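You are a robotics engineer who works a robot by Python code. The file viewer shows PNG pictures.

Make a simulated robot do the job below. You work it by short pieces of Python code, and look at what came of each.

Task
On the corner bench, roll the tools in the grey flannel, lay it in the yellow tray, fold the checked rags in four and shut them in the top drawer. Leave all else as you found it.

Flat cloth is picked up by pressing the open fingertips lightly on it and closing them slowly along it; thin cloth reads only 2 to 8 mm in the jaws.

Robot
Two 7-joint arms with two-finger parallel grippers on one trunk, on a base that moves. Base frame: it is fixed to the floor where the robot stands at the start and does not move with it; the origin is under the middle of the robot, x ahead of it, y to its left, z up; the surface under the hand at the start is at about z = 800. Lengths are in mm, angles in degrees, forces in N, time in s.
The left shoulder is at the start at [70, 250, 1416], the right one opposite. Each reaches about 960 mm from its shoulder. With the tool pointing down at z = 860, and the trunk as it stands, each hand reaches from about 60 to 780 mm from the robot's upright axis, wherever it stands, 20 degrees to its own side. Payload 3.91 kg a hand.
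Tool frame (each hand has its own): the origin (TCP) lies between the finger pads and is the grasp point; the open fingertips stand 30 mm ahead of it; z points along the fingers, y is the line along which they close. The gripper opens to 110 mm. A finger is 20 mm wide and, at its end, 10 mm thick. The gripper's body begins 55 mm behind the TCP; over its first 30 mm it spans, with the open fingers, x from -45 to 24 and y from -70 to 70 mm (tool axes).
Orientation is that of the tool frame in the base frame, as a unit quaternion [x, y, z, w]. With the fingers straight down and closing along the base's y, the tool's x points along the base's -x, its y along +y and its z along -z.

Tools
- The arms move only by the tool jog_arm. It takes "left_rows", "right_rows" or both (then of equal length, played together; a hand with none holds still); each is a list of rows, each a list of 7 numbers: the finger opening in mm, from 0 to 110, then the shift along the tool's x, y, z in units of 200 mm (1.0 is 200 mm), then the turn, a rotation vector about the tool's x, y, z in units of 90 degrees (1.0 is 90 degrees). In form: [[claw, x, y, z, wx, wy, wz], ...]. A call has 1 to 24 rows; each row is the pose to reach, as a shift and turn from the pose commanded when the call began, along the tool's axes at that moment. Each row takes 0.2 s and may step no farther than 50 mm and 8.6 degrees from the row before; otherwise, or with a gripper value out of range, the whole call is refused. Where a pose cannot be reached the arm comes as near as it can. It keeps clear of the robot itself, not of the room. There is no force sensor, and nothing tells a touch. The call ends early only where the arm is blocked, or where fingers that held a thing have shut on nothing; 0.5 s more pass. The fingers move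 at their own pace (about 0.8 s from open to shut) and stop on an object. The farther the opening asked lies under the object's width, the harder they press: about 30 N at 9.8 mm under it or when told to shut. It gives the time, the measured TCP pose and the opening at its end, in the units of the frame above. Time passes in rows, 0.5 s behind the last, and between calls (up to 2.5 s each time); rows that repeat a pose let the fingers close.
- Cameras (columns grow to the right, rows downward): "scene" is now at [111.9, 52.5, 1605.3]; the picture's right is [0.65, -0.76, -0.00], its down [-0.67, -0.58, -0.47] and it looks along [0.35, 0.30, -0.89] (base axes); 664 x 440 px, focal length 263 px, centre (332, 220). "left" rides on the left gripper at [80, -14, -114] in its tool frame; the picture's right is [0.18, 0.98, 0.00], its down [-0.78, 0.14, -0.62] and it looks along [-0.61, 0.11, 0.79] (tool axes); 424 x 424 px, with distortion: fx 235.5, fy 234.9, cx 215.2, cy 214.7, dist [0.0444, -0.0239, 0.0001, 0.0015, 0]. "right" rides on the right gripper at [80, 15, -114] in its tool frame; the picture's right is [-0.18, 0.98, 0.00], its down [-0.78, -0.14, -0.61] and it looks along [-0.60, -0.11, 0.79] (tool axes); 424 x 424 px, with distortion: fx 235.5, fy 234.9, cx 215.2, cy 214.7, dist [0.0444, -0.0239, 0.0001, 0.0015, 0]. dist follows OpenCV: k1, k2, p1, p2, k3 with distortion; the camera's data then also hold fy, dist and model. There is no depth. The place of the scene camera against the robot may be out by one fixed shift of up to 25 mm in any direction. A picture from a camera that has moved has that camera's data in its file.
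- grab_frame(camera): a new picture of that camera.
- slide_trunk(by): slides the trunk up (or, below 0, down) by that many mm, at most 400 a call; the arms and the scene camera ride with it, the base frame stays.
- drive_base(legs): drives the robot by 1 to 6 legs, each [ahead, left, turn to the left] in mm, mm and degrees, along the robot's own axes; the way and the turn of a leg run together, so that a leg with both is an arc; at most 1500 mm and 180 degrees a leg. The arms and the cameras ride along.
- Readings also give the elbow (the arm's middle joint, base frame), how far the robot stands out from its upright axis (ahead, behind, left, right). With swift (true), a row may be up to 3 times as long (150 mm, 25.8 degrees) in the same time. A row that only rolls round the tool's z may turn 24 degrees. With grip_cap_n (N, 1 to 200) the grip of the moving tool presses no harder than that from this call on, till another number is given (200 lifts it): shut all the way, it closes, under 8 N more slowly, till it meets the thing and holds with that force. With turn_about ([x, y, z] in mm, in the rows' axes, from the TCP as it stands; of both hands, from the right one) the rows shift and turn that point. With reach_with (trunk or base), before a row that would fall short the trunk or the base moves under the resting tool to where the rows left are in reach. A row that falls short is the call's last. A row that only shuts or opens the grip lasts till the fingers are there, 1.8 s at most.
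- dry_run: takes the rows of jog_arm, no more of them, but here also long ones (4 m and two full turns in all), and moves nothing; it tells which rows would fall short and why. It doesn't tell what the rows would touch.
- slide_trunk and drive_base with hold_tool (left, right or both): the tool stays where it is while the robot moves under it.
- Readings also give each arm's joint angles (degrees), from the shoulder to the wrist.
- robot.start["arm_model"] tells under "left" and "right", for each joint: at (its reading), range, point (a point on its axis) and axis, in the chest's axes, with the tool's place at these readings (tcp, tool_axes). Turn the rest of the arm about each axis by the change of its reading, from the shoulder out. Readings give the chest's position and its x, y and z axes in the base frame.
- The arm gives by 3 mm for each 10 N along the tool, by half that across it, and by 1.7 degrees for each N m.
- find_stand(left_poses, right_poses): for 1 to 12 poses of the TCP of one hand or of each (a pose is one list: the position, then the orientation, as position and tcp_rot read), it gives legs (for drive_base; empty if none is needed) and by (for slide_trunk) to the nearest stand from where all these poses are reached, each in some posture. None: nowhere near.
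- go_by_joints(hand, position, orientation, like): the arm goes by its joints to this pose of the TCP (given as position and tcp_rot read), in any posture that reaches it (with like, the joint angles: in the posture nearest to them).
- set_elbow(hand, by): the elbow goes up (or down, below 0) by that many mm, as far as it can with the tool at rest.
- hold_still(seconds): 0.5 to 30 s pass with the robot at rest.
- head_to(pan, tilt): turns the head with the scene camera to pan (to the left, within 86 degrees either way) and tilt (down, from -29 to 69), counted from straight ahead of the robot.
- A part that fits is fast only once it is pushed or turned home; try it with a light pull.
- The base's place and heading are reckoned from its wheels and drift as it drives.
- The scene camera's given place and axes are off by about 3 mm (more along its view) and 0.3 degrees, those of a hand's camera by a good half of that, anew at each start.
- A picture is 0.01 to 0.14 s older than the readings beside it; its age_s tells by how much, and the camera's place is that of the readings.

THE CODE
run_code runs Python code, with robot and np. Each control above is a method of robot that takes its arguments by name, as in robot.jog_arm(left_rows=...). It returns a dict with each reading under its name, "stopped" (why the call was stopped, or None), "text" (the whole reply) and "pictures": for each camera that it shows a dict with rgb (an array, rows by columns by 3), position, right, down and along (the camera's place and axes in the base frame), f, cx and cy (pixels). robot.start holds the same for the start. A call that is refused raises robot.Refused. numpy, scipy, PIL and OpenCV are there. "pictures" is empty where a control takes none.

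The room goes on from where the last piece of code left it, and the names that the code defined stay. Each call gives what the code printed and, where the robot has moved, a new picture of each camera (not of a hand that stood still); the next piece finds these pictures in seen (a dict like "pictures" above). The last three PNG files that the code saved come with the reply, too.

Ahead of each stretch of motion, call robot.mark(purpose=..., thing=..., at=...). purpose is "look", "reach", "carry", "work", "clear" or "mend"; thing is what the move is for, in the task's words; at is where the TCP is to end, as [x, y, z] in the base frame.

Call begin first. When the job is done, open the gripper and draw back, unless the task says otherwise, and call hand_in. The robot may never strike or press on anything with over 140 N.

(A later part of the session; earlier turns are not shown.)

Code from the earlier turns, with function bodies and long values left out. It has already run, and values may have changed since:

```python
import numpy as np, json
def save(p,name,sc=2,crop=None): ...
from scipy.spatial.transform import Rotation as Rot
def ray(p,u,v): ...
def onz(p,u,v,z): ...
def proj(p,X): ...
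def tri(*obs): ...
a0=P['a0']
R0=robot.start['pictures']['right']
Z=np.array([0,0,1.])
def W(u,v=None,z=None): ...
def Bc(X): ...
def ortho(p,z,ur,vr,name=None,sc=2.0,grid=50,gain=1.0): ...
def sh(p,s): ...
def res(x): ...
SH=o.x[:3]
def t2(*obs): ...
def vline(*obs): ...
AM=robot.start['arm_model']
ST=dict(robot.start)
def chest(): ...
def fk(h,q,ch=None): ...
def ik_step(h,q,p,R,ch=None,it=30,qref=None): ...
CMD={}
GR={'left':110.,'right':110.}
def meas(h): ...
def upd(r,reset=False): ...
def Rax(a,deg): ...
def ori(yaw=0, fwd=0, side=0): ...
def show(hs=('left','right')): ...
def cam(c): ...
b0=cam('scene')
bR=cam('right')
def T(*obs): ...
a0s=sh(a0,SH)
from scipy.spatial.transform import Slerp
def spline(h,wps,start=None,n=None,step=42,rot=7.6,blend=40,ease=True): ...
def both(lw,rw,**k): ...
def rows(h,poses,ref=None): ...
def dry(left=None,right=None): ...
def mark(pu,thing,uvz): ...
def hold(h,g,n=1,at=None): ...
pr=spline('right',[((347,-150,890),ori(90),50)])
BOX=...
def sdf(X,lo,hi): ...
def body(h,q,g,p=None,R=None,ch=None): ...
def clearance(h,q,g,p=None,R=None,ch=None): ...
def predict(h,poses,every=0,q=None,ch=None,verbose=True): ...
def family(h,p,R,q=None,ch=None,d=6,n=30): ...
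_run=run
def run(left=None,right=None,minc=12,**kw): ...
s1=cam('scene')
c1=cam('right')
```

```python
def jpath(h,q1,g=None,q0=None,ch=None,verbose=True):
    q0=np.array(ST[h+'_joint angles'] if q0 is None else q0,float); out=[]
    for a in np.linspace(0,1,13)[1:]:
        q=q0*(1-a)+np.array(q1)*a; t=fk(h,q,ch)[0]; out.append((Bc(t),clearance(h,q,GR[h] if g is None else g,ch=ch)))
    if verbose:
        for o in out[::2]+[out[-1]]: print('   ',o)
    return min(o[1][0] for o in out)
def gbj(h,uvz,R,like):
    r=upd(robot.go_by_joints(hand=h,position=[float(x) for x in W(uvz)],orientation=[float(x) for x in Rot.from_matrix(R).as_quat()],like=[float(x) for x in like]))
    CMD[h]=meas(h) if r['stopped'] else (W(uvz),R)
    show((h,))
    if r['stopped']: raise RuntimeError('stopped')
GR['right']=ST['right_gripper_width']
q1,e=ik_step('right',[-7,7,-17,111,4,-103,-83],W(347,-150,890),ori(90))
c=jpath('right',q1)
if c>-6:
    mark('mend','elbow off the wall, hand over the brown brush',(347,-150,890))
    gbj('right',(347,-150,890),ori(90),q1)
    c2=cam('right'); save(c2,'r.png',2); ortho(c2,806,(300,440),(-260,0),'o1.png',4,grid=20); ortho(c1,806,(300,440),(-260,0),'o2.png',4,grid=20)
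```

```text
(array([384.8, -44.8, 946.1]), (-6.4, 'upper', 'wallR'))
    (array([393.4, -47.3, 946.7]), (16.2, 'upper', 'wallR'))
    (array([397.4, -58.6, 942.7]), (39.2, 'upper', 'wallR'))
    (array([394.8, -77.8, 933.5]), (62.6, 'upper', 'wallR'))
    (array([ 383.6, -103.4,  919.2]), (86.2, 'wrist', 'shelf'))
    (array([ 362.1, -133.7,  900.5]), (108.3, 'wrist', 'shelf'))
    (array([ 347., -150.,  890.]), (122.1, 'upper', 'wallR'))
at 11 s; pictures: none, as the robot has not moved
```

```python
mark('mend','elbow off the wall, hand over the brown brush',(347,-150,890))
gbj('right',(347,-150,890),ori(90),q1)
c2=cam('right'); save(c2,'r.png',2); ortho(c2,806,(300,440),(-260,0),'o1.png',4,grid=20); ortho(c1,806,(300,440),(-260,0),'o2.png',4,grid=20)
```

```text
right tcp [ 347.7 -149.7  890. ] err [0.7 0.3 0. ] w 73.6 elb [ -15.6 -206.8 1019.7] q [  -6.6    8.6  -18.1  111.5    6.1 -102.3  -80.7]
chest [   3.4  100.2 1415.9] t 14.3 stopped None
at 14 s; pictures: scene, right, r.png, o1.png, o2.png
```

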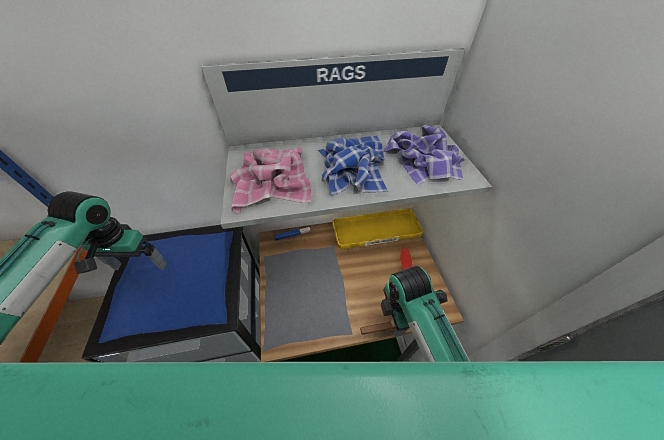

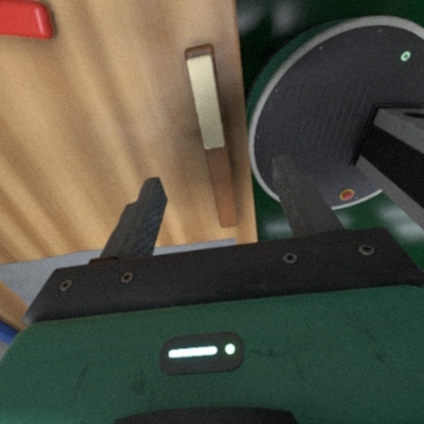

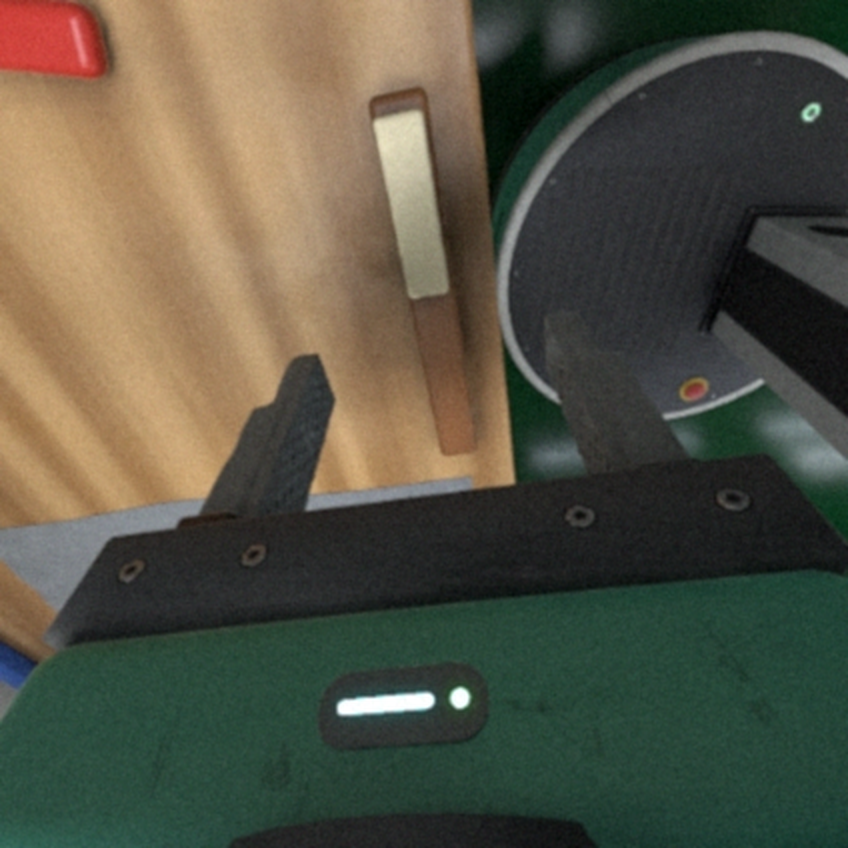

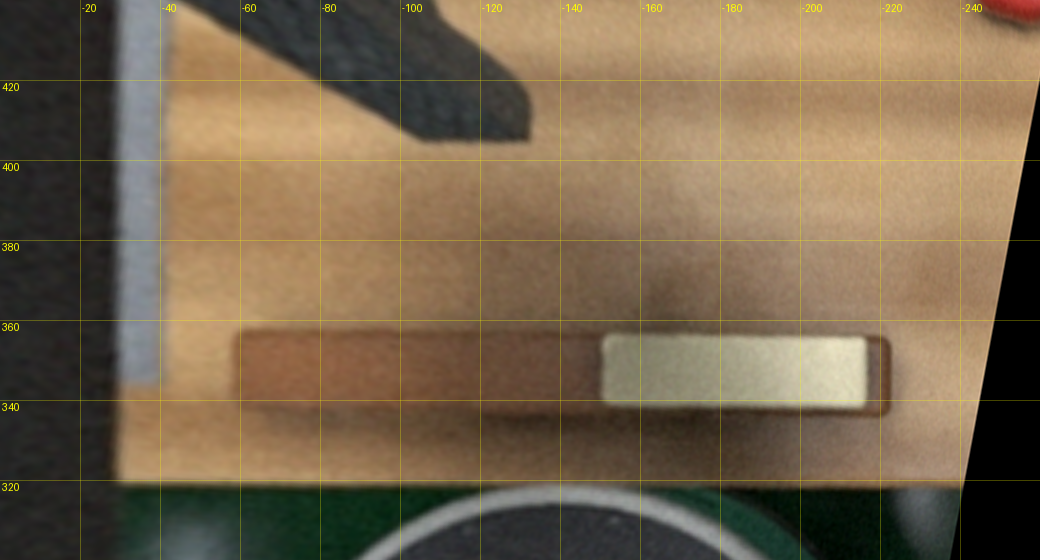

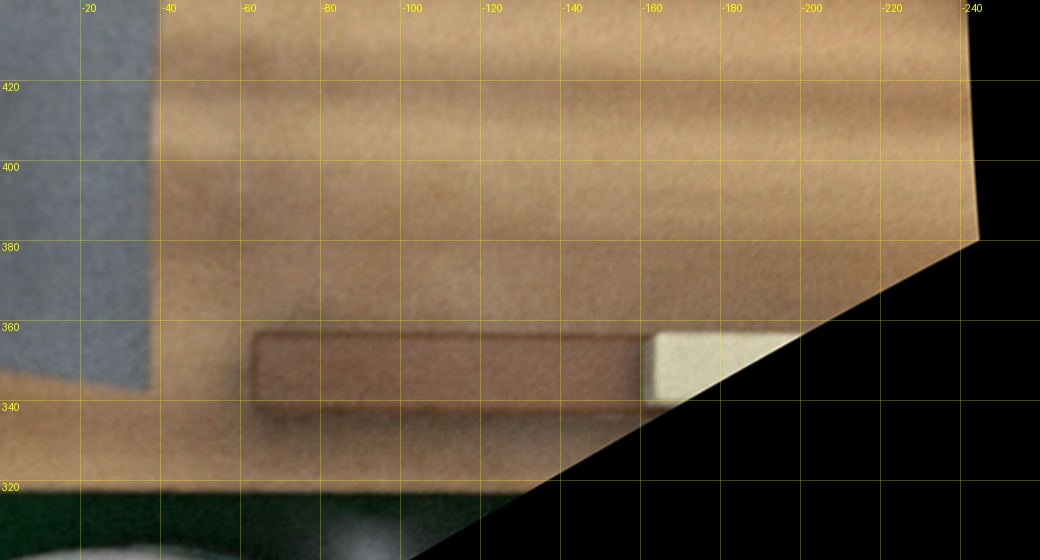

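```python
mark('reach','brown brush',(347.5,-145,832.5))
p=spline('right',[((347.5,-146,860),None,46),((347.5,-145,832.5),None,44)],step=25)
p+=hold('right',0,1,p[-1])
run(right=p,grip_cap_n=25)
c3=cam('right'); save(c3,'r.png',2)
```

```text
pred right 5 rows; worst (87.5, 'body', 'bench', 3) ikerr 0 elb v -207..-203 end elb [ -21.5 -203.4 1020. ] q [ -7.   8. -19. 103.   5. -94. -81.]
dry: every row is in reach
right tcp [ 347.8 -145.1  832.8] err [ 0.3 -0.1  0.3] w 18.9 elb [ -19.8 -202.  1020. ] q [ -7.3   8.  -18.8 103.2   5.2 -93.7 -80.9]
chest [   3.1  100.4 1415.4] t 16.6 stopped None
at 17 s; pictures: scene, right, r.png
```

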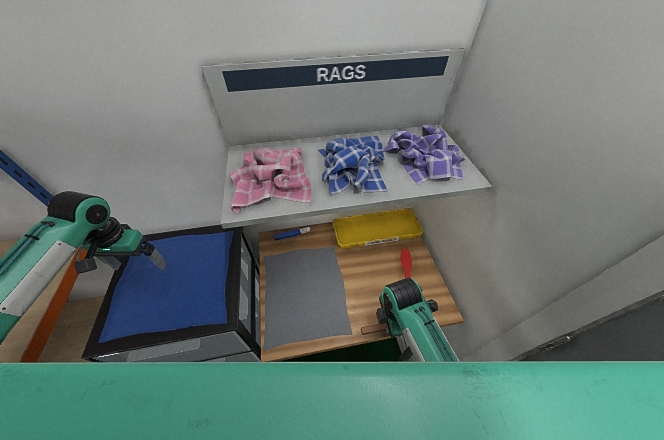

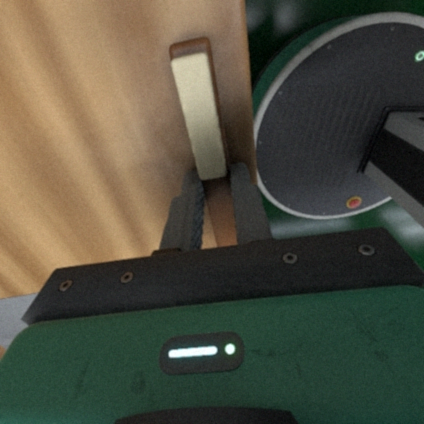

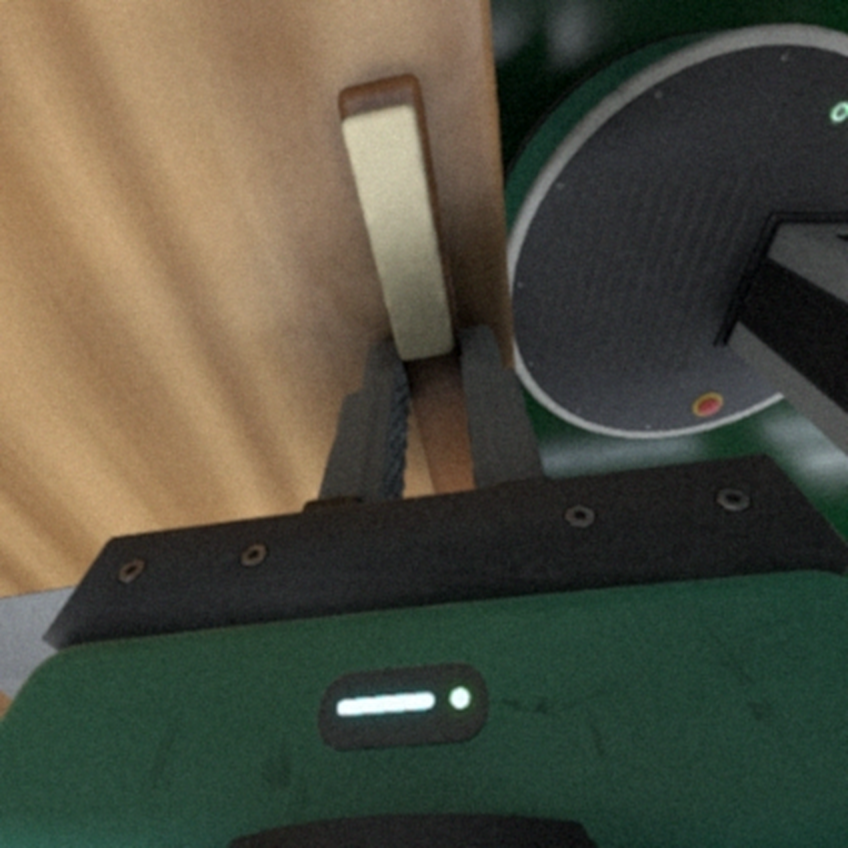

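```python
mark('carry','brown brush to the flannel',(556,85,835.5))
p=spline('right',[((352,-140,872),),((550,79,872),),((556,85,835.5),)],step=40)
p+=hold('right',0,1,p[-1])+hold('right',34,1,p[-1])
run(right=p)
c4=cam('right'); s4=cam('scene'); save(c4,'r.png',2); ortho(s4,800,(300,880),(-420,300),'o2.png',1.6)
```

```text
pred right 13 rows; worst (62.3, 'wrist', 'shelf', 7) ikerr 0 elb v -202..-56 end elb [ 214.9  -56.4 1082. ] q [ 25. -19. -28.  54.  -4. -84. -68.]
dry: every row is in reach
STOPPED stopped in row 1 (right hand): the arm was blocked; the commanded pose is now the measured one clock: 18.2
left_position: [463.8, 598.3, 1036.7]
left_tcp_rot: [0.002, 1.0, -0.002, 0.001]
left_gripper_width: 110.1
left_joint angles: [6.9, 54.1, -6.5, 102.3, 55.4, -98.5, 13.9]
left_elbow: [100.1, 670.0, 1184.2]
right_position: [367.6, -73.0, 832.6]
right_tcp_rot: [0.771, -0.637, 0.0, 0.002]
right_gripper_width: 18.9
right_joint angles: [4.9, 27.4, -43.1, 103.3, 23.2, -87.6, -56.8]
right_elbow: [95.3, -324.8, 1057.0]
right joints allow a turn about the tool's z of: [150.0, -180.0]
trunk travel left (down, up): [-851.0, 89.0]
robot x, y, heading: [-20.5, 97.2, -0.3]
stands out: [530.0, 290.0, 660.0, 500.0]
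chest position: [-15.9, 99.9, 1415.6]
chest axes: [[1.0, -0.0024, -0.0022], [0.0023, 1.0, -0.0019], [0.0022, 0.0019, 1.0]]
head pan, tilt: [-0.1, 50.0]
stopped in row 1 (right hand): the arm was blocked; the commanded pose is now the measured one
right tcp [ 346.9 -141.8  832.6] err [-209.1 -226.8   -2.9] w 18.9 elb [  31.6 -337.  1057. ] q [  4.9  27.4 -43.1 103.3  23.2 -87.6 -56.8]
chest [   3.5  101.1 1415.6] t 18.2 stopped stopped in row 1 (right hand): the arm was blocked; the commanded pose is now the measured one
Traceback (most recent call last):
  File "code16", line 5, in <module>
    run(right=p)
    ~~~^^^^^^^^^
  File "code12", line 63, in run
    return _run(left,right,**kw)
  File "code11", line 56, in run
    raise RuntimeError('stopped')
RuntimeError: stopped
at 18 s; pictures: scene, right
```

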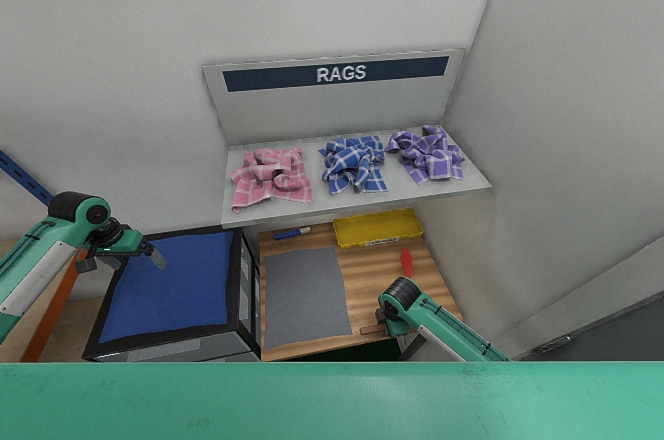

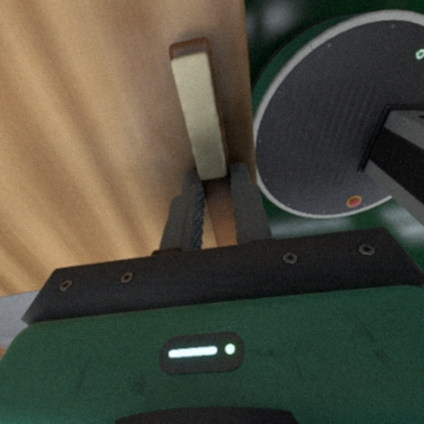

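```python
mark('mend','right elbow off the wall',(347,-142,833))
upd(robot.set_elbow(hand='right',by=-24)); show(('right',))
c0,C0=chest()
def chest_at(du,dv,dz,dh=0): return c0+W(du,dv,dz),Rax(Z,dh)@C0
for du,dv,dz in [(30,140,0),(30,140,-150),(30,170,-150)]:
    ch=chest_at(du,dv,dz); print('stand',Bc(ch[0]))
    for h,uvz,R in [('right',(556,85,835),ori(90)),('right',(495,-270,832),ori(-15)),('right',(716,-222,850),ori(90,15)),('right',(400,-150,900),ori(90)),('right',(400,-60,832),ori(90)),('right',(712,105,832),ori(90)),('right',(670,15,830),ori(90)),('left',(670,160,830),ori(-90)),('left',(712,105,832),ori(-90)),('left',(380,160,830),ori(-90))]:
        seed=[30,25,-50,80,25,-85,-50] if h=='right' else [30,25,-50,80,25,-85,-50]
        if h=='left': seed=np.array(ST['left_joint angles'])
        F=family(h,W(uvz),R,q=seed,ch=ch,d=8,n=25)
        if not F: print('  ',h,uvz,'none'); continue
        E=np.array([Bc(fk(h,q,ch)[2][3]) for q in F]); print('  ',h,uvz,'elb v %.0f..%.0f z %.0f..%.0f'%(E[:,1].min(),E[:,1].max(),E[:,2].min(),E[:,2].max()),'j4 %.0f'%F[0][3],min(clearance(h,q,50,ch=ch) for q in F))
```

```text
right tcp [ 347.  -141.3  832.6] err [0.1 0.5 0. ] w 18.9 elb [   2.4 -281.5 1033.9] q [ -1.6  19.5 -31.8 103.3  15.6 -91.3 -67. ]
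chest [   2.7  101.  1415. ] t 19.0 stopped None
stand [  32.7  241.  1415. ]
   right (556, 85, 835) elb v -170..83 z 1043..1317 j4 72 (-37.4, 'fore', 'shelf')
   right (495, -270, 832) elb v -346..42 z 1041..1341 j4 72 (-30.0, 'upper', 'wallR')
   right (716, -222, 850) elb v -203..-47 z 1147..1274 j4 30 (-56.5, 'fore', 'shelf')
   right (400, -150, 900) elb v -375..90 z 1015..1389 j4 106 (-59.2, 'upper', 'wallR')
   right (400, -60, 832) elb v -321..98 z 1015..1319 j4 99 (-4.8, 'upper', 'wallR')
   right (712, 105, 832) none
   right (670, 15, 830) elb v -114..63 z 1114..1276 j4 40 (-59.8, 'fore', 'shelf')
   left (670, 160, 830) elb v 291..425 z 1101..1287 j4 45 (-10.5, 'fore', 'shelf')
   left (712, 105, 832) none
   left (380, 160, 830) elb v 332..525 z 1015..1303 j4 94 (8.2, 'fore', 'shelf')
stand [  32.7  241.  1265. ]
   right (556, 85, 835) elb v -218..111 z 902..1314 j4 91 (-38.6, 'fore', 'shelf')
   right (495, -270, 832) elb v -388..63 z 899..1291 j4 91 (-72.1, 'upper', 'wallR')
   right (716, -222, 850) elb v -290..38 z 982..1266 j4 59 (-70.7, 'fore', 'shelf')
   right (400, -150, 900) elb v -402..-294 z 975..1325 j4 121 (-85.6, 'upper', 'wallR')
   right (400, -60, 832) elb v -360..-161 z 891..1276 j4 118 (-44.5, 'upper', 'wallR')
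   right (712, 105, 832) elb v -94..66 z 1005..1239 j4 49 (-65.9, 'fore', 'shelf')
   right (670, 15, 830) elb v -193..67 z 958..1267 j4 66 (-70.0, 'fore', 'shelf')
   left (670, 160, 830) elb v 289..485 z 950..1282 j4 69 (-18.6, 'upper', 'cab')
   left (712, 105, 832) elb v 283..401 z 1005..1240 j4 49 (-25.0, 'fore', 'shelf')
   left (380, 160, 830) elb v 297..526 z 893..1344 j4 113 (-28.2, 'upper', 'cab')
stand [  32.7  271.  1265. ]
   right (556, 85, 835) elb v -209..123 z 900..1315 j4 92 (-36.8, 'fore', 'shelf')
   right (495, -270, 832) elb v -361..81 z 905..1290 j4 88 (-45.4, 'upper', 'wallR')
   right (716, -222, 850) elb v -264..41 z 991..1262 j4 56 (-70.3, 'fore', 'shelf')
   right (400, -150, 900) elb v -377..-251 z 962..1320 j4 119 (-61.4, 'upper', 'wallR')
   right (400, -60, 832) elb v -343..-114 z 885..1277 j4 118 (-27.1, 'upper', 'wallR')
   right (712, 105, 832) elb v -86..100 z 1000..1243 j4 51 (-64.8, 'fore', 'shelf')
   right (670, 15, 830) elb v -180..104 z 958..1268 j4 66 (-66.0, 'fore', 'shelf')
   left (670, 160, 830) elb v 326..484 z 961..1276 j4 65 (-9.3, 'upper', 'cab')
   left (712, 105, 832) elb v 300..395 z 1026..1229 j4 42 (-22.8, 'fore', 'shelf')
   left (380, 160, 830) elb v 301..526 z 883..1347 j4 109 (-32.2, 'upper', 'cab')
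at 19 s; pictures: scene
```

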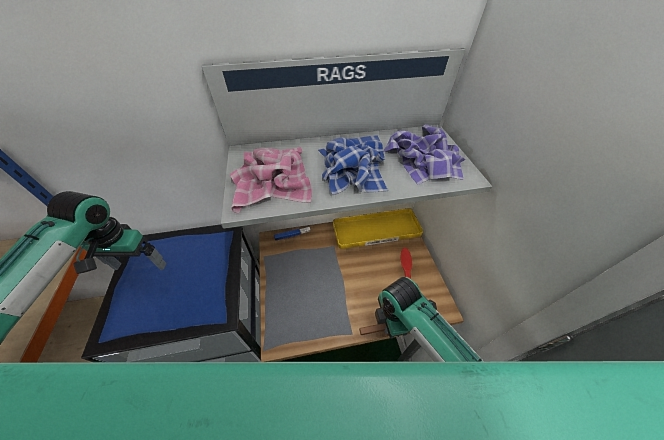

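```python
def predict(h,poses,every=0,q=None,ch=None,verbose=True):
    q0=np.array(ST[h+'_joint angles']); off=meas(h)[0]-fk(h,q0)[0]; rg=np.array(AM[h]['range'])
    q=q0 if q is None else np.array(q,float); worst=(1e9,); emax=0; ev=[]; jm=(1e9,0); j2=1e9
    for i,(p,R,g) in enumerate(poses):
        q,e=ik_step(h,q,p-off,R,ch); c=clearance(h,q,g,p,R,ch); emax=max(emax,e)
        if c[0]<worst[0]: worst=c+(i,)
        m=np.minimum(q-rg[:,0],rg[:,1]-q)
        if m.min()<jm[0]: jm=(round(float(m.min())),int(m.argmin())+1)
        j2=min(j2,q[1])
        pts=fk(h,q,ch)[2]; ev.append(Bc(pts[3])[1])
        if every and i%every==every-1: print(' ',h,i,'tcp',Bc(p),'elb',Bc(pts[3]),'q',np.round(q),c)
    if verbose: print(' pred',h,len(poses),'rows; worst',worst,'ikerr %.0f'%emax,'jmargin',jm,'j2min %.0f'%j2,'elb v %.0f..%.0f'%(min(ev),max(ev)),'end elb',Bc(pts[3]),'q',np.round(q))
    predict.ok=(jm[0]>=5 and j2>=-4 and emax<1.5)
    return worst[0],emax,q
def run(left=None,right=None,minc=12,force=False,**kw):
    for h,ps in (('left',left),('right',right)):
        if ps:
            c,e,q=predict(h,ps)
            if c<minc: raise RuntimeError('too close, not run')
            if not predict.ok and not force: raise RuntimeError('near a joint limit, not run')
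    if not dry(left,right): raise RuntimeError('not in reach, not run')
    return _run(left,right,**kw)
CMD['right']=meas('right'); GR['right']=0.
pl=spline('left',[((420,420,1020),ori(-40),90),((385,170,1000),ori(-90),60)])
pr=spline('right',[((349,-138,868),)],step=25)
predict('left',pl,3); predict('right',pr); dry(pl,pr)
```

```text
left 2 tcp [ 477.   450.  1026.4] elb [ 172.5  663.  1198.8] q [ -8.  58.  -5. 119.  56. -95.   9.] (94.3, 'fore', 'rack')
  left 5 tcp [ 412.9  369.  1015.9] elb [ 173.   651.1 1181.7] q [ -6.  55. -17. 130.  49. -96.   2.] (101.1, 'wrist', 'shelf')
  left 8 tcp [ 397.5  259.5 1007.2] elb [ 226.   578.3 1120.5] q [   9.   43.  -37.  130.   41. -105.   -8.] (45.2, 'wrist', 'shelf')
  left 11 tcp [ 385.  170. 1000.] elb [ 267.6  505.3 1088.5] q [  17.   32.  -50.  126.   36. -109.  -17.] (54.6, 'wrist', 'shelf')
 pred left 12 rows; worst (45.2, 'wrist', 'shelf', 8) ikerr 0 jmargin (6, 6) j2min 32 elb v 505..669 end elb [ 267.6  505.3 1088.5] q [  17.   32.  -50.  126.   36. -109.  -17.]
 pred right 2 rows; worst (32.3, 'upper', 'wallR', 1) ikerr 0 jmargin (18, 6) j2min 20 elb v -284..-283 end elb [   7.2 -283.7 1034.7] q [ -1.  20. -31. 108.  16. -97. -66.]
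Traceback (most recent call last):
  File "code18", line 27, in <module>
    predict('left',pl,3); predict('right',pr); dry(pl,pr)
                                               ~~~^^^^^^^
  File "code11", line 44, in dry
    t=robot.dry_run(**a)['text']; print('dry:',t); return t.startswith('every row')
      ~~~~~~~~~~~~~^^^^^
Refused: give rows for one hand, or as many for the one as for the other
at 19 s; pictures: none, as the robot has not moved
```

```python
_dry=dry
def dry(left=None,right=None):
    n=max(len(left or []),len(right or []))
    pad=lambda p: p+[p[-1]]*(n-len(p)) if p else p
    return _dry(pad(left),pad(right))
pl=spline('left',[((420,420,1015),ori(-40,6),90),((385,170,985),ori(-90,10),60)])
mark('carry','brown brush to the flannel',(379,2,868))
run(left=pl,right=pr)
hd=np.radians(ST['robot x, y, heading'][2]); d=Rax(Z,-np.degrees(hd))@W(30,140,0)
upd(robot.drive_base(legs=[[float(d[0]),float(d[1]),0]]),True); show()
s4=cam('scene'); save(s4,'s0.png',2)
```

```text
pred left 12 rows; worst (72.7, 'wrist', 'shelf', 8) ikerr 0 jmargin (11, 6) j2min 33 elb v 512..673 end elb [ 245.5  512.3 1082.9] q [  13.   33.  -52.  128.   22. -104.  -18.]
 pred right 2 rows; worst (32.3, 'upper', 'wallR', 1) ikerr 0 jmargin (18, 6) j2min 20 elb v -284..-283 end elb [   7.2 -283.7 1034.7] q [ -1.  20. -31. 108.  16. -97. -66.]
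dry: every row is in reach
left tcp [383.6 168.6 985.4] err [-1.4 -1.4  0.4] w 61.8 elb [ 244.3  512.8 1082.9] q [  13.1   32.7  -52.6  128.4   21.2 -103.9  -17.6]
right tcp [ 349.  -139.1  867.2] err [-0.  -1.1 -0.8] w 18.9 elb [   7.6 -285.7 1036. ] q [ -0.7  19.8 -31.7 108.1  16.4 -96.5 -65.6]
chest [   2.6   99.  1415.6] t 22.5 stopped None
left tcp [414.1 309.2 985.4] err [0. 0. 0.] w 61.8 elb [ 274.7  652.6 1083.1] q [  13.1   32.8  -52.5  128.4   21.2 -104.   -17.6]
right tcp [378.7   1.3 867.7] err [0. 0. 0.] w 18.9 elb [  36.9 -145.6 1036. ] q [ -0.7  19.8 -31.7 108.1  16.4 -96.5 -65.6]
chest [  32.8  240.1 1415.6] t 24.3 stopped None
at 24 s; pictures: scene, right, left, s0.png
```

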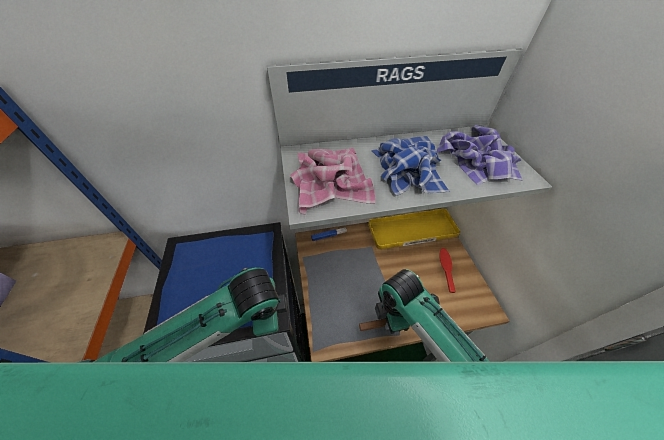

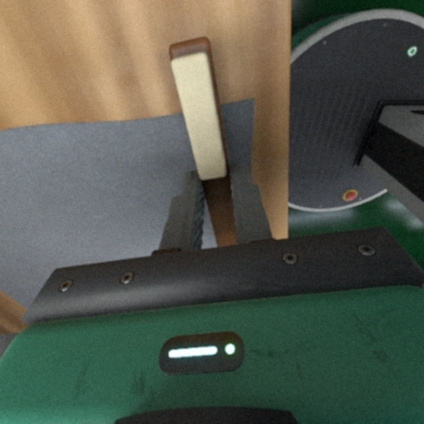

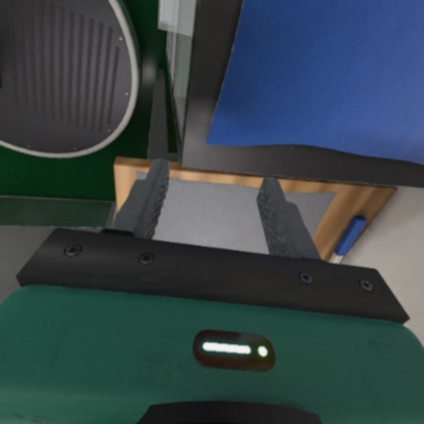

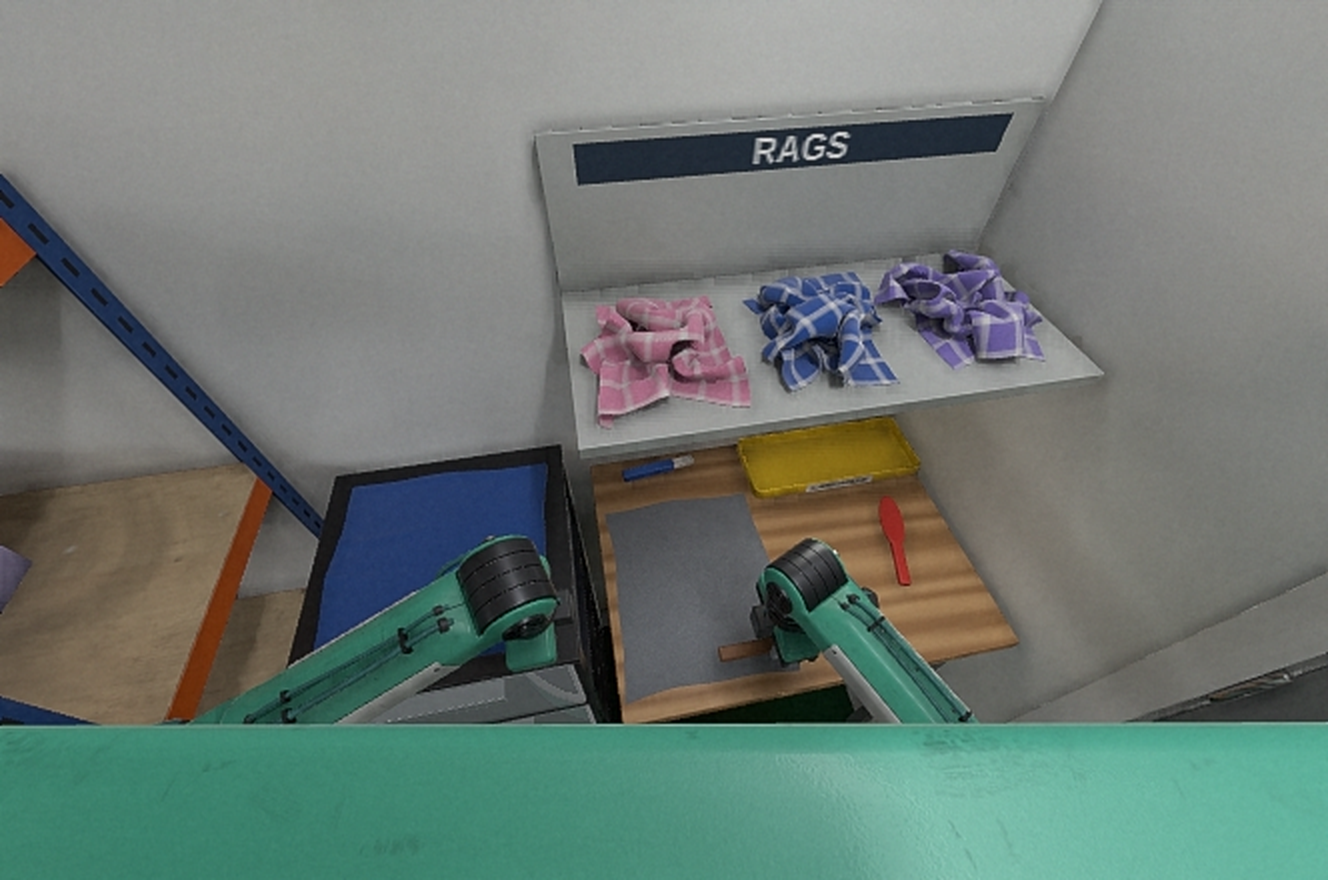

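```python
l4=cam('left'); r4=cam('right')
ortho(s4,800,(300,880),(-420,300),'o1.png',1.6); save(l4,'l.png',3)
print('flannel corner',Bc(onz(r4,254,98,800)))
print('bench corners L',Bc(onz(l4,115,157,800)),Bc(onz(l4,397,188,800)))
print('shelf fl',T((a0s,341/2,516/2),(b0,442/2,447/2),(s4,581/2,449/2)))
print('shelf fr',T((a0s,906/2,437/2),(b0,984/2,373/2),(s4,1104/2,373/2)))
print('shelf bl',T((a0s,387/2,353/2),(b0,457/2,291/2),(s4,562/2,291/2)))
print('panel tl',T((a0s,326/2,205/2),(b0,404/2,132/2),(s4,535/2,133/2)))
print('cab br',T((a0s,428/2,515/2),(b0,484/2,449/2),(s4,560/2,446/2)))
print('cab fr',T((a0s,195,368),(b0,473/2,660/2),(l4,181,166)))
print('mat fr',T((a0s,184,361.5),(b0,453/2,646/2),(l4,207,143)))
save(s4,'s0.png',6,(140,290,330,370))
```

```text
flannel corner [343.8 -36.3 800. ]
bench corners L [329.1 239.2 800. ] [794.4 224.6 800. ]
shelf fl (array([ 498. ,  229.3, 1208. ]), [0.3, 0.5, 0.4])
shelf fr (array([ 497.3, -385.5, 1202.7]), [1.1, 1.0, 0.1])
shelf bl (array([ 768.1,  227.5, 1214.1]), [0.3, 0.9, 0.7])
panel tl (array([ 783.6,  228. , 1403. ]), [0.1, 0.3, 0.2])
cab br (array([770.6, 277.3, 881.8]), [11.6, 2.4, 9.7])
cab fr (array([398.8, 280.6, 884.8]), [2.1, 3.3, 4.6])
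mat fr (array([419.5, 307.9, 890.4]), [3.1, 1.2, 4.2])
at 24 s; pictures: o1.png, l.png, s0.png
```

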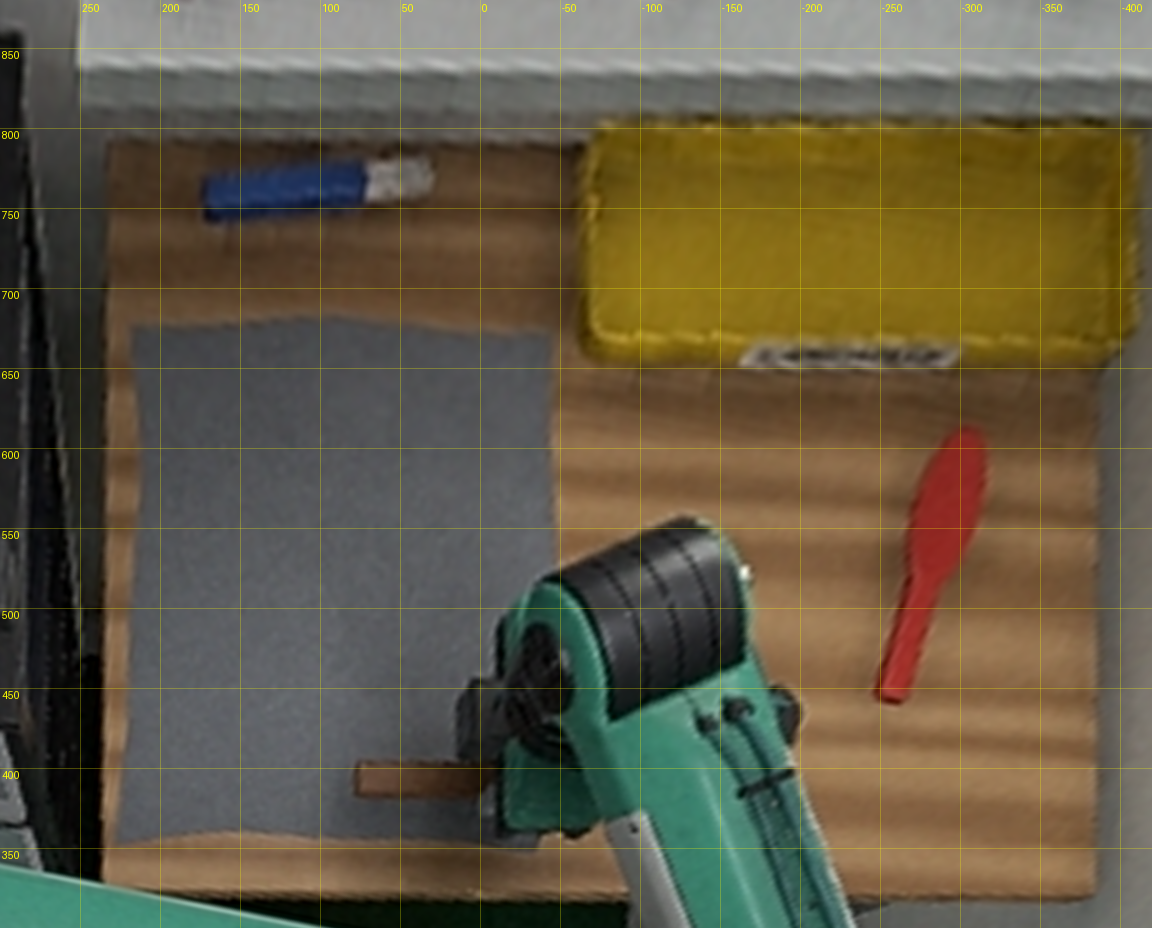

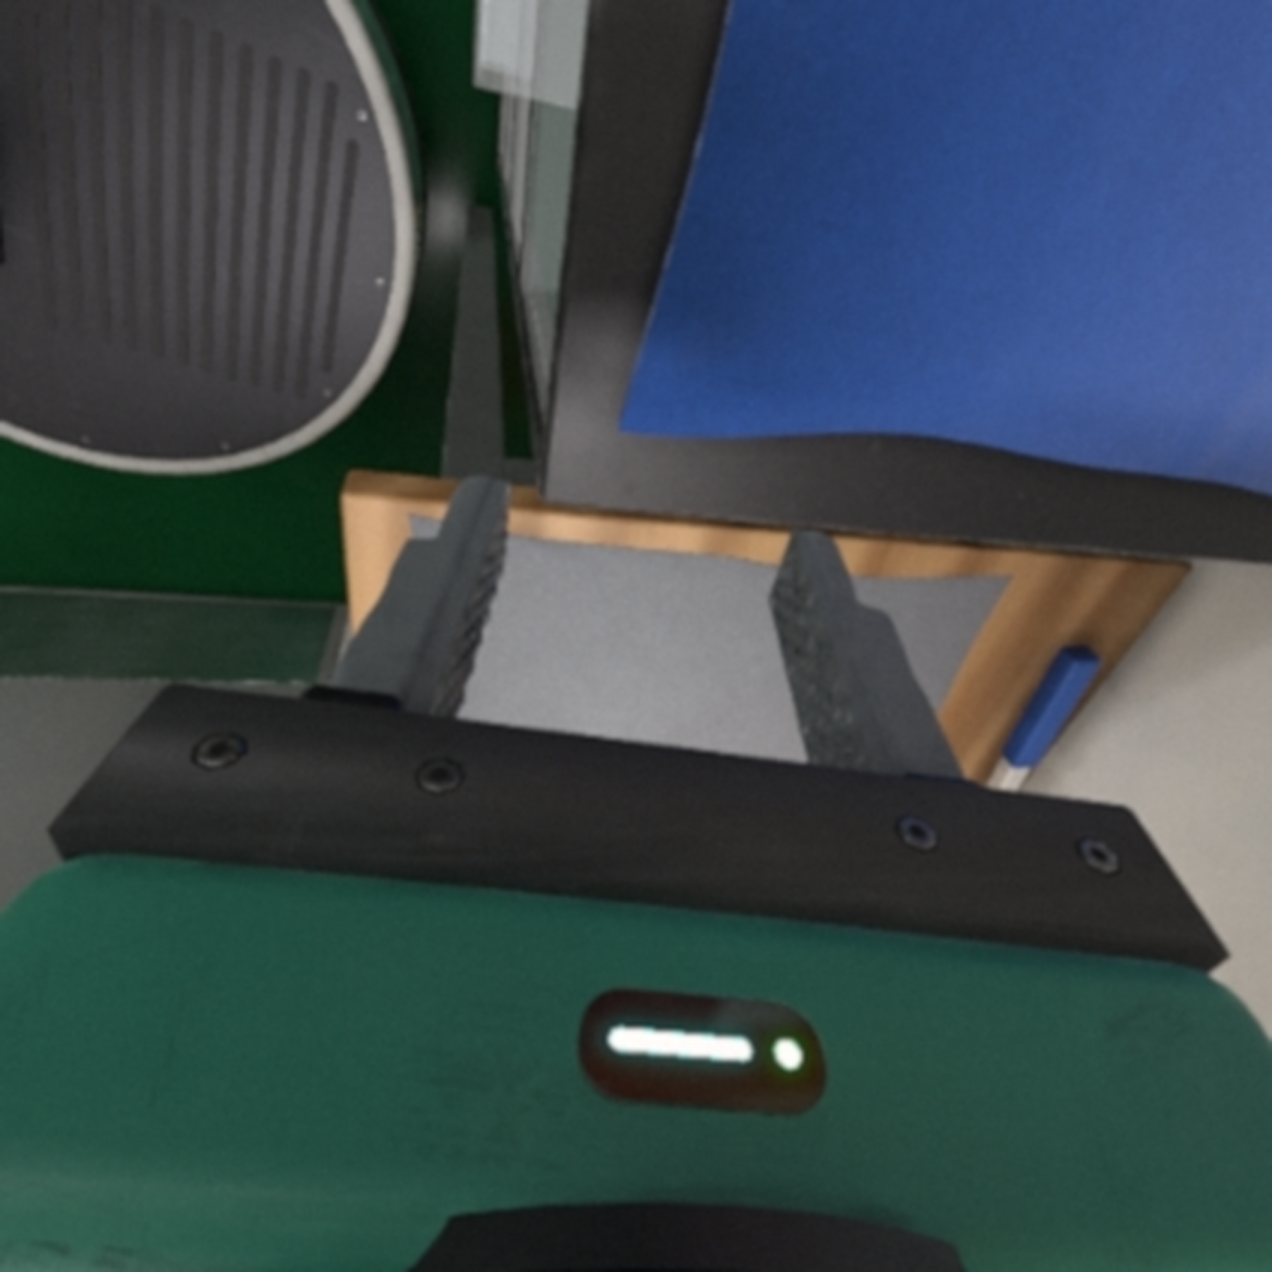

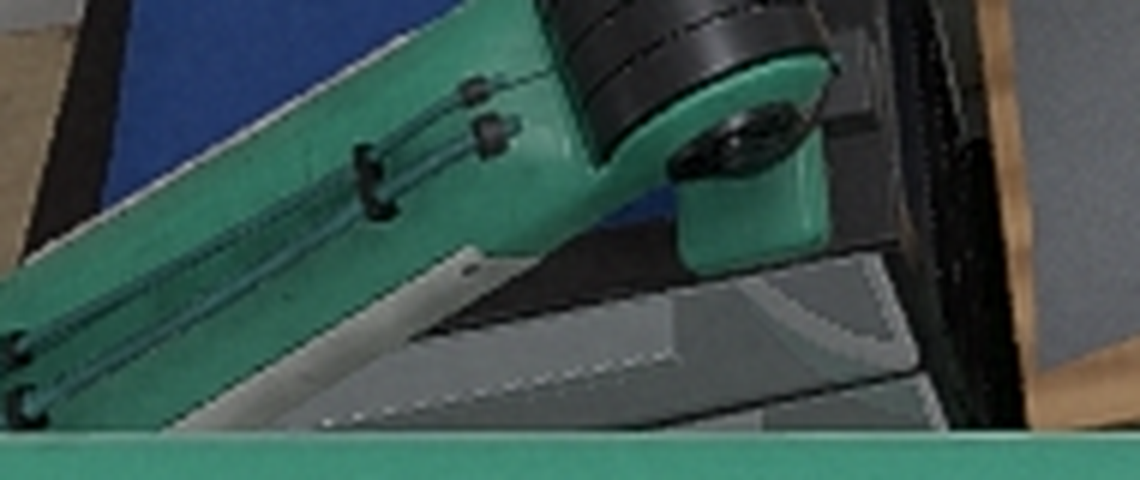

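```python
GR['right']=0.
mark('carry','brown brush to the flannel',(556,85,835.5))
p=spline('right',[((550,82,866),ori(90)),((556,85,835.5),)],step=38)
p+=hold('right',0,1,p[-1])+hold('right',34,1,p[-1])
run(right=p)
c4=cam('right'); s4=cam('scene'); save(c4,'r.png',2)
```

```text
pred right 9 rows; worst (67.4, 'wrist', 'shelf', 3) ikerr 0 jmargin (18, 6) j2min 2 elb v -136..-52 end elb [ 210.   -52.3 1050.6] q [ 22.   2. -36.  72.  14. -89. -68.]
dry: every row is in reach
right tcp [556.3  83.7 834.6] err [ 0.3 -1.3 -0.9] w 33.9 elb [ 209.9  -52.7 1050. ] q [ 21.8   1.9 -36.2  72.5  14.1 -89.3 -67.5]
chest [  33.5  239.  1415.1] t 26.4 stopped None
at 26 s; pictures: scene, right, r.png
```

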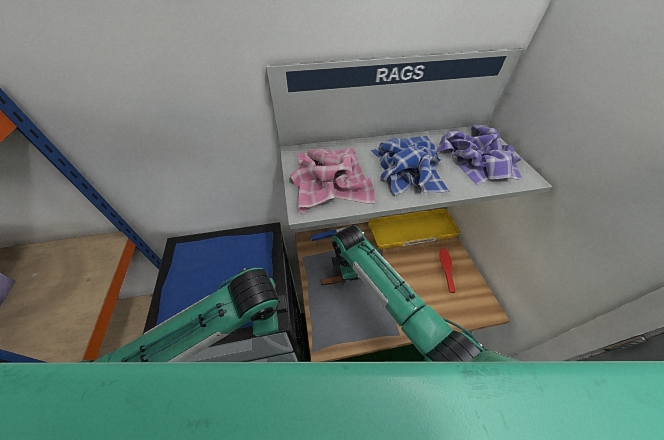

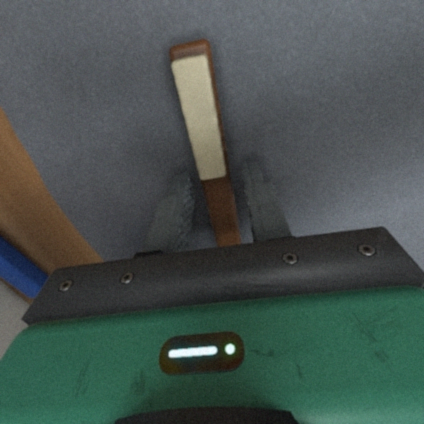

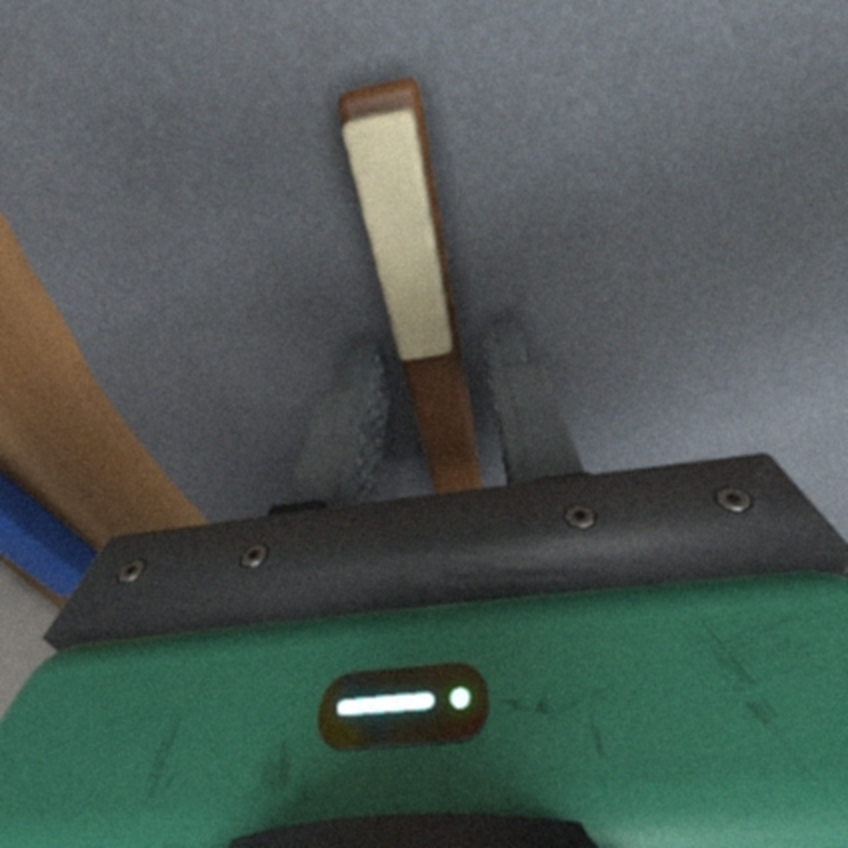

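```python
def tool_ray(h,p,u,v):
    o,d=ray(p,u,v); t,R=meas(h); return R.T@(o-t),R.T@d
for uv in [(165/3,687/3),(1128/3,807/3),(50/3,830/3),(1228/3,955/3),(60/3,865/3),(1225/3,995/3)]:
    o,d=tool_ray('left',l4,*uv); print(uv,[o+d*(x-o[0])/d[0] for x in (24,20,16)])
save(l4,'l.png',10,(315,180,415,280)); save(s4,'s0.png',14,(300,220,360,250)); save(a0,'s1.png',14,(238,247,298,277))
```

```text
(55.0, 229.0) [array([ 24. , -53. , -60.5]), array([ 20. , -55.8, -56.6]), array([ 16. , -58.6, -52.8])]
(376.0, 269.0) [array([ 24. ,  52.8, -59.9]), array([ 20. ,  57.6, -56. ]), array([ 16. ,  62.4, -52.1])]
(16.666666666666668, 276.6666666666667) [array([ 24. , -52.9, -77.9]), array([ 20. , -55.7, -75.3]), array([ 16. , -58.5, -72.6])]
(409.3333333333333, 318.3333333333333) [array([ 24. ,  52.7, -77.8]), array([ 20. ,  57.6, -75.2]), array([ 16. ,  62.4, -72.5])]
(20.0, 288.3333333333333) [array([ 24. , -50.3, -80.9]), array([ 20. , -53. , -78.4]), array([ 16. , -55.6, -76. ])]
(408.3333333333333, 331.6666666666667) [array([ 24. ,  49.5, -81.9]), array([ 20. ,  54.1, -79.6]), array([ 16. ,  58.7, -77.3])]
at 26 s; pictures: l.png, s0.png, s1.png
```

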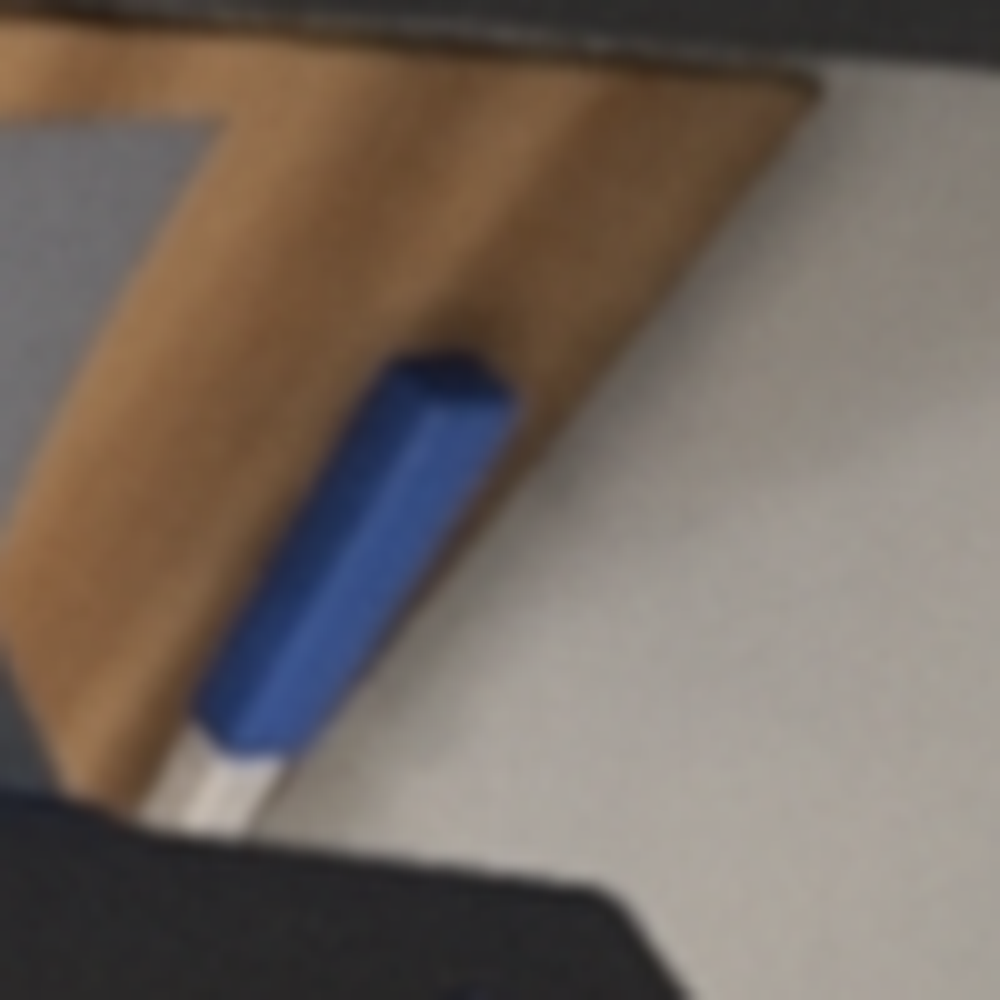

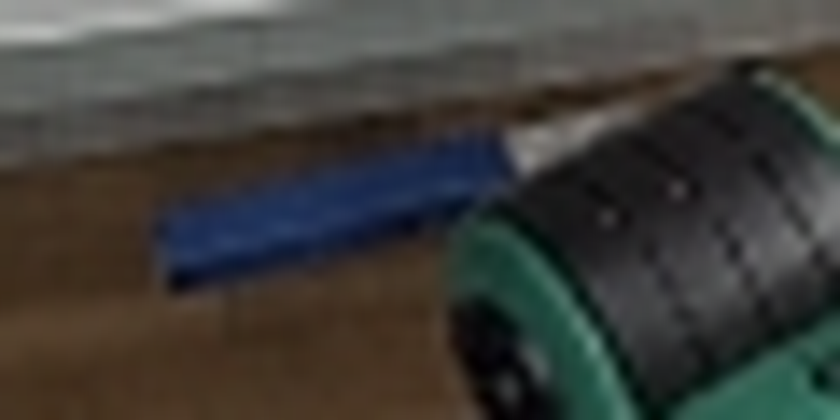

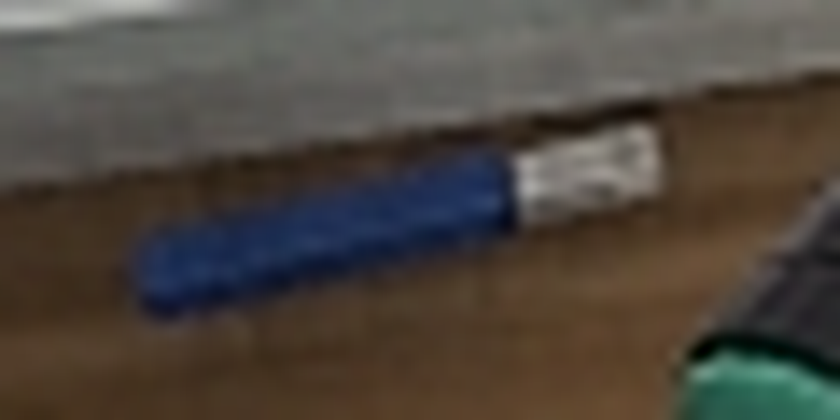

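```python
b=onz(l4,353.8,216,800); print('bottom near',Bc(b))
for z in (812,815,818): print(z,Bc(onz(l4,357.2,220.2,z)),Bc(onz(l4,366.8,220.2,z)),Bc(onz(l4,338,255.5,z)),Bc(onz(l4,345,255.5,z)))
BOX['cab']=((392,274,0),(795,660,892))
def body(h,q,g,p=None,R=None,ch=None):
    t,Rt,pts,_=fk(h,q,ch)
    if p is None: p,R=t,Rt
    S=[]
    for a in np.linspace(0,1,6): S.append(('upper',pts[1]*(1-a)+pts[3]*a,66))
    for a in np.linspace(0.1,1,10): S.append(('fore',pts[3]*(1-a)+pts[5]*a,58 if a<0.35 else 50))
    S.append(('wrist',pts[5],58)); S.append(('neck',p+R@[0,0,-140],45))
    yb=max(55,g/2+15)
    for x in(-45,24):
        for y in(-yb,0,yb):
            for z in(-55,-85): S.append(('body',p+R@[x,y,z],0))
    for y in (-55,55):
        for x in (-30,24): S.append(('body',p+R@[x,y,-115],0))
    S.append(('cam',p+R@[82,-14 if h=='left' else 15,-116],26))
    return S
def trunk_pred(dz):
    c0,C0=chest(); Q={}
    for h in ('left','right'):
        q=np.array(ST[h+'_joint angles']); p,R=fk(h,q)[:2]
        for a in np.linspace(0,1,9)[1:]:
            ch=(c0+[0,0,dz*a],C0); q,e=ik_step(h,q,p,R,ch)
        print(h,np.round(q),Bc(fk(h,q,ch)[2][3]),clearance(h,q,GR[h],ch=ch)); Q[h]=q
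    return Q,ch
def tip(uvz,R): return tuple(np.array(uvz,float)-30*Bc(R[:,2]))
Q,ch=trunk_pred(-70)
Rb=Rax(Z,5)@ori(90,17)
p=spline('right',[((560,87,872),),(tip((735,130,850),Rb),Rb,36),(tip((756,130,810),Rb),)])
predict('right',p,2,q=Q['right'],ch=ch)
```

```text
bottom near [746.4 158.4 800. ]
812 [745.2 158.1 812. ] [766.2 158.8 812. ] [761.   59.6 812. ] [778.6  59.4 812. ]
815 [741.3 160.5 815. ] [762.1 161.2 815. ] [757.   63.1 815. ] [774.4  62.9 815. ]
818 [737.4 162.9 818. ] [758.  163.6 818. ] [752.9  66.5 818. ] [770.2  66.4 818. ]
left [  21.   33.  -52.  136.   29. -114.  -13.] [ 316.1  641.3 1026.5] (33.7, 'upper', 'rack')
right [  23.    3.  -35.   83.   15. -100.  -66.] [214.5 -61.7 982.5] (91.3, 'body', 'bench')
  right 1 tcp [580.1  92.1 872.8] elb [237.8 -56.1 993.4] q [  26.    1.  -35.   83.   15. -102.  -66.] (60.5, 'wrist', 'shelf')
  right 3 tcp [649.8 109.8 875.6] elb [ 279.3  -39.1 1017.7] q [ 33.  -2. -36.  72.  14. -92. -69.] (60.0, 'wrist', 'shelf')
  right 5 tcp [718.1 126.9 875.9] elb [ 319.   -18.2 1049. ] q [ 39.  -6. -36.  59.  13. -79. -72.] (37.6, 'body', 'wallB')
  right 7 tcp [747.3 129.2 838.7] elb [ 342.9    1.7 1073.6] q [ 44. -10. -36.  43.  13. -69. -74.] (9.3, 'body', 'wallB')
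 pred right 8 rows; worst (9.3, 'body', 'wallB', 7) ikerr 0 jmargin (12, 6) j2min -10 elb v -61..2 end elb [ 342.9    1.7 1073.6] q [ 44. -10. -36.  43.  13. -69. -74.]
at 26 s; pictures: none, as the robot has not moved
```

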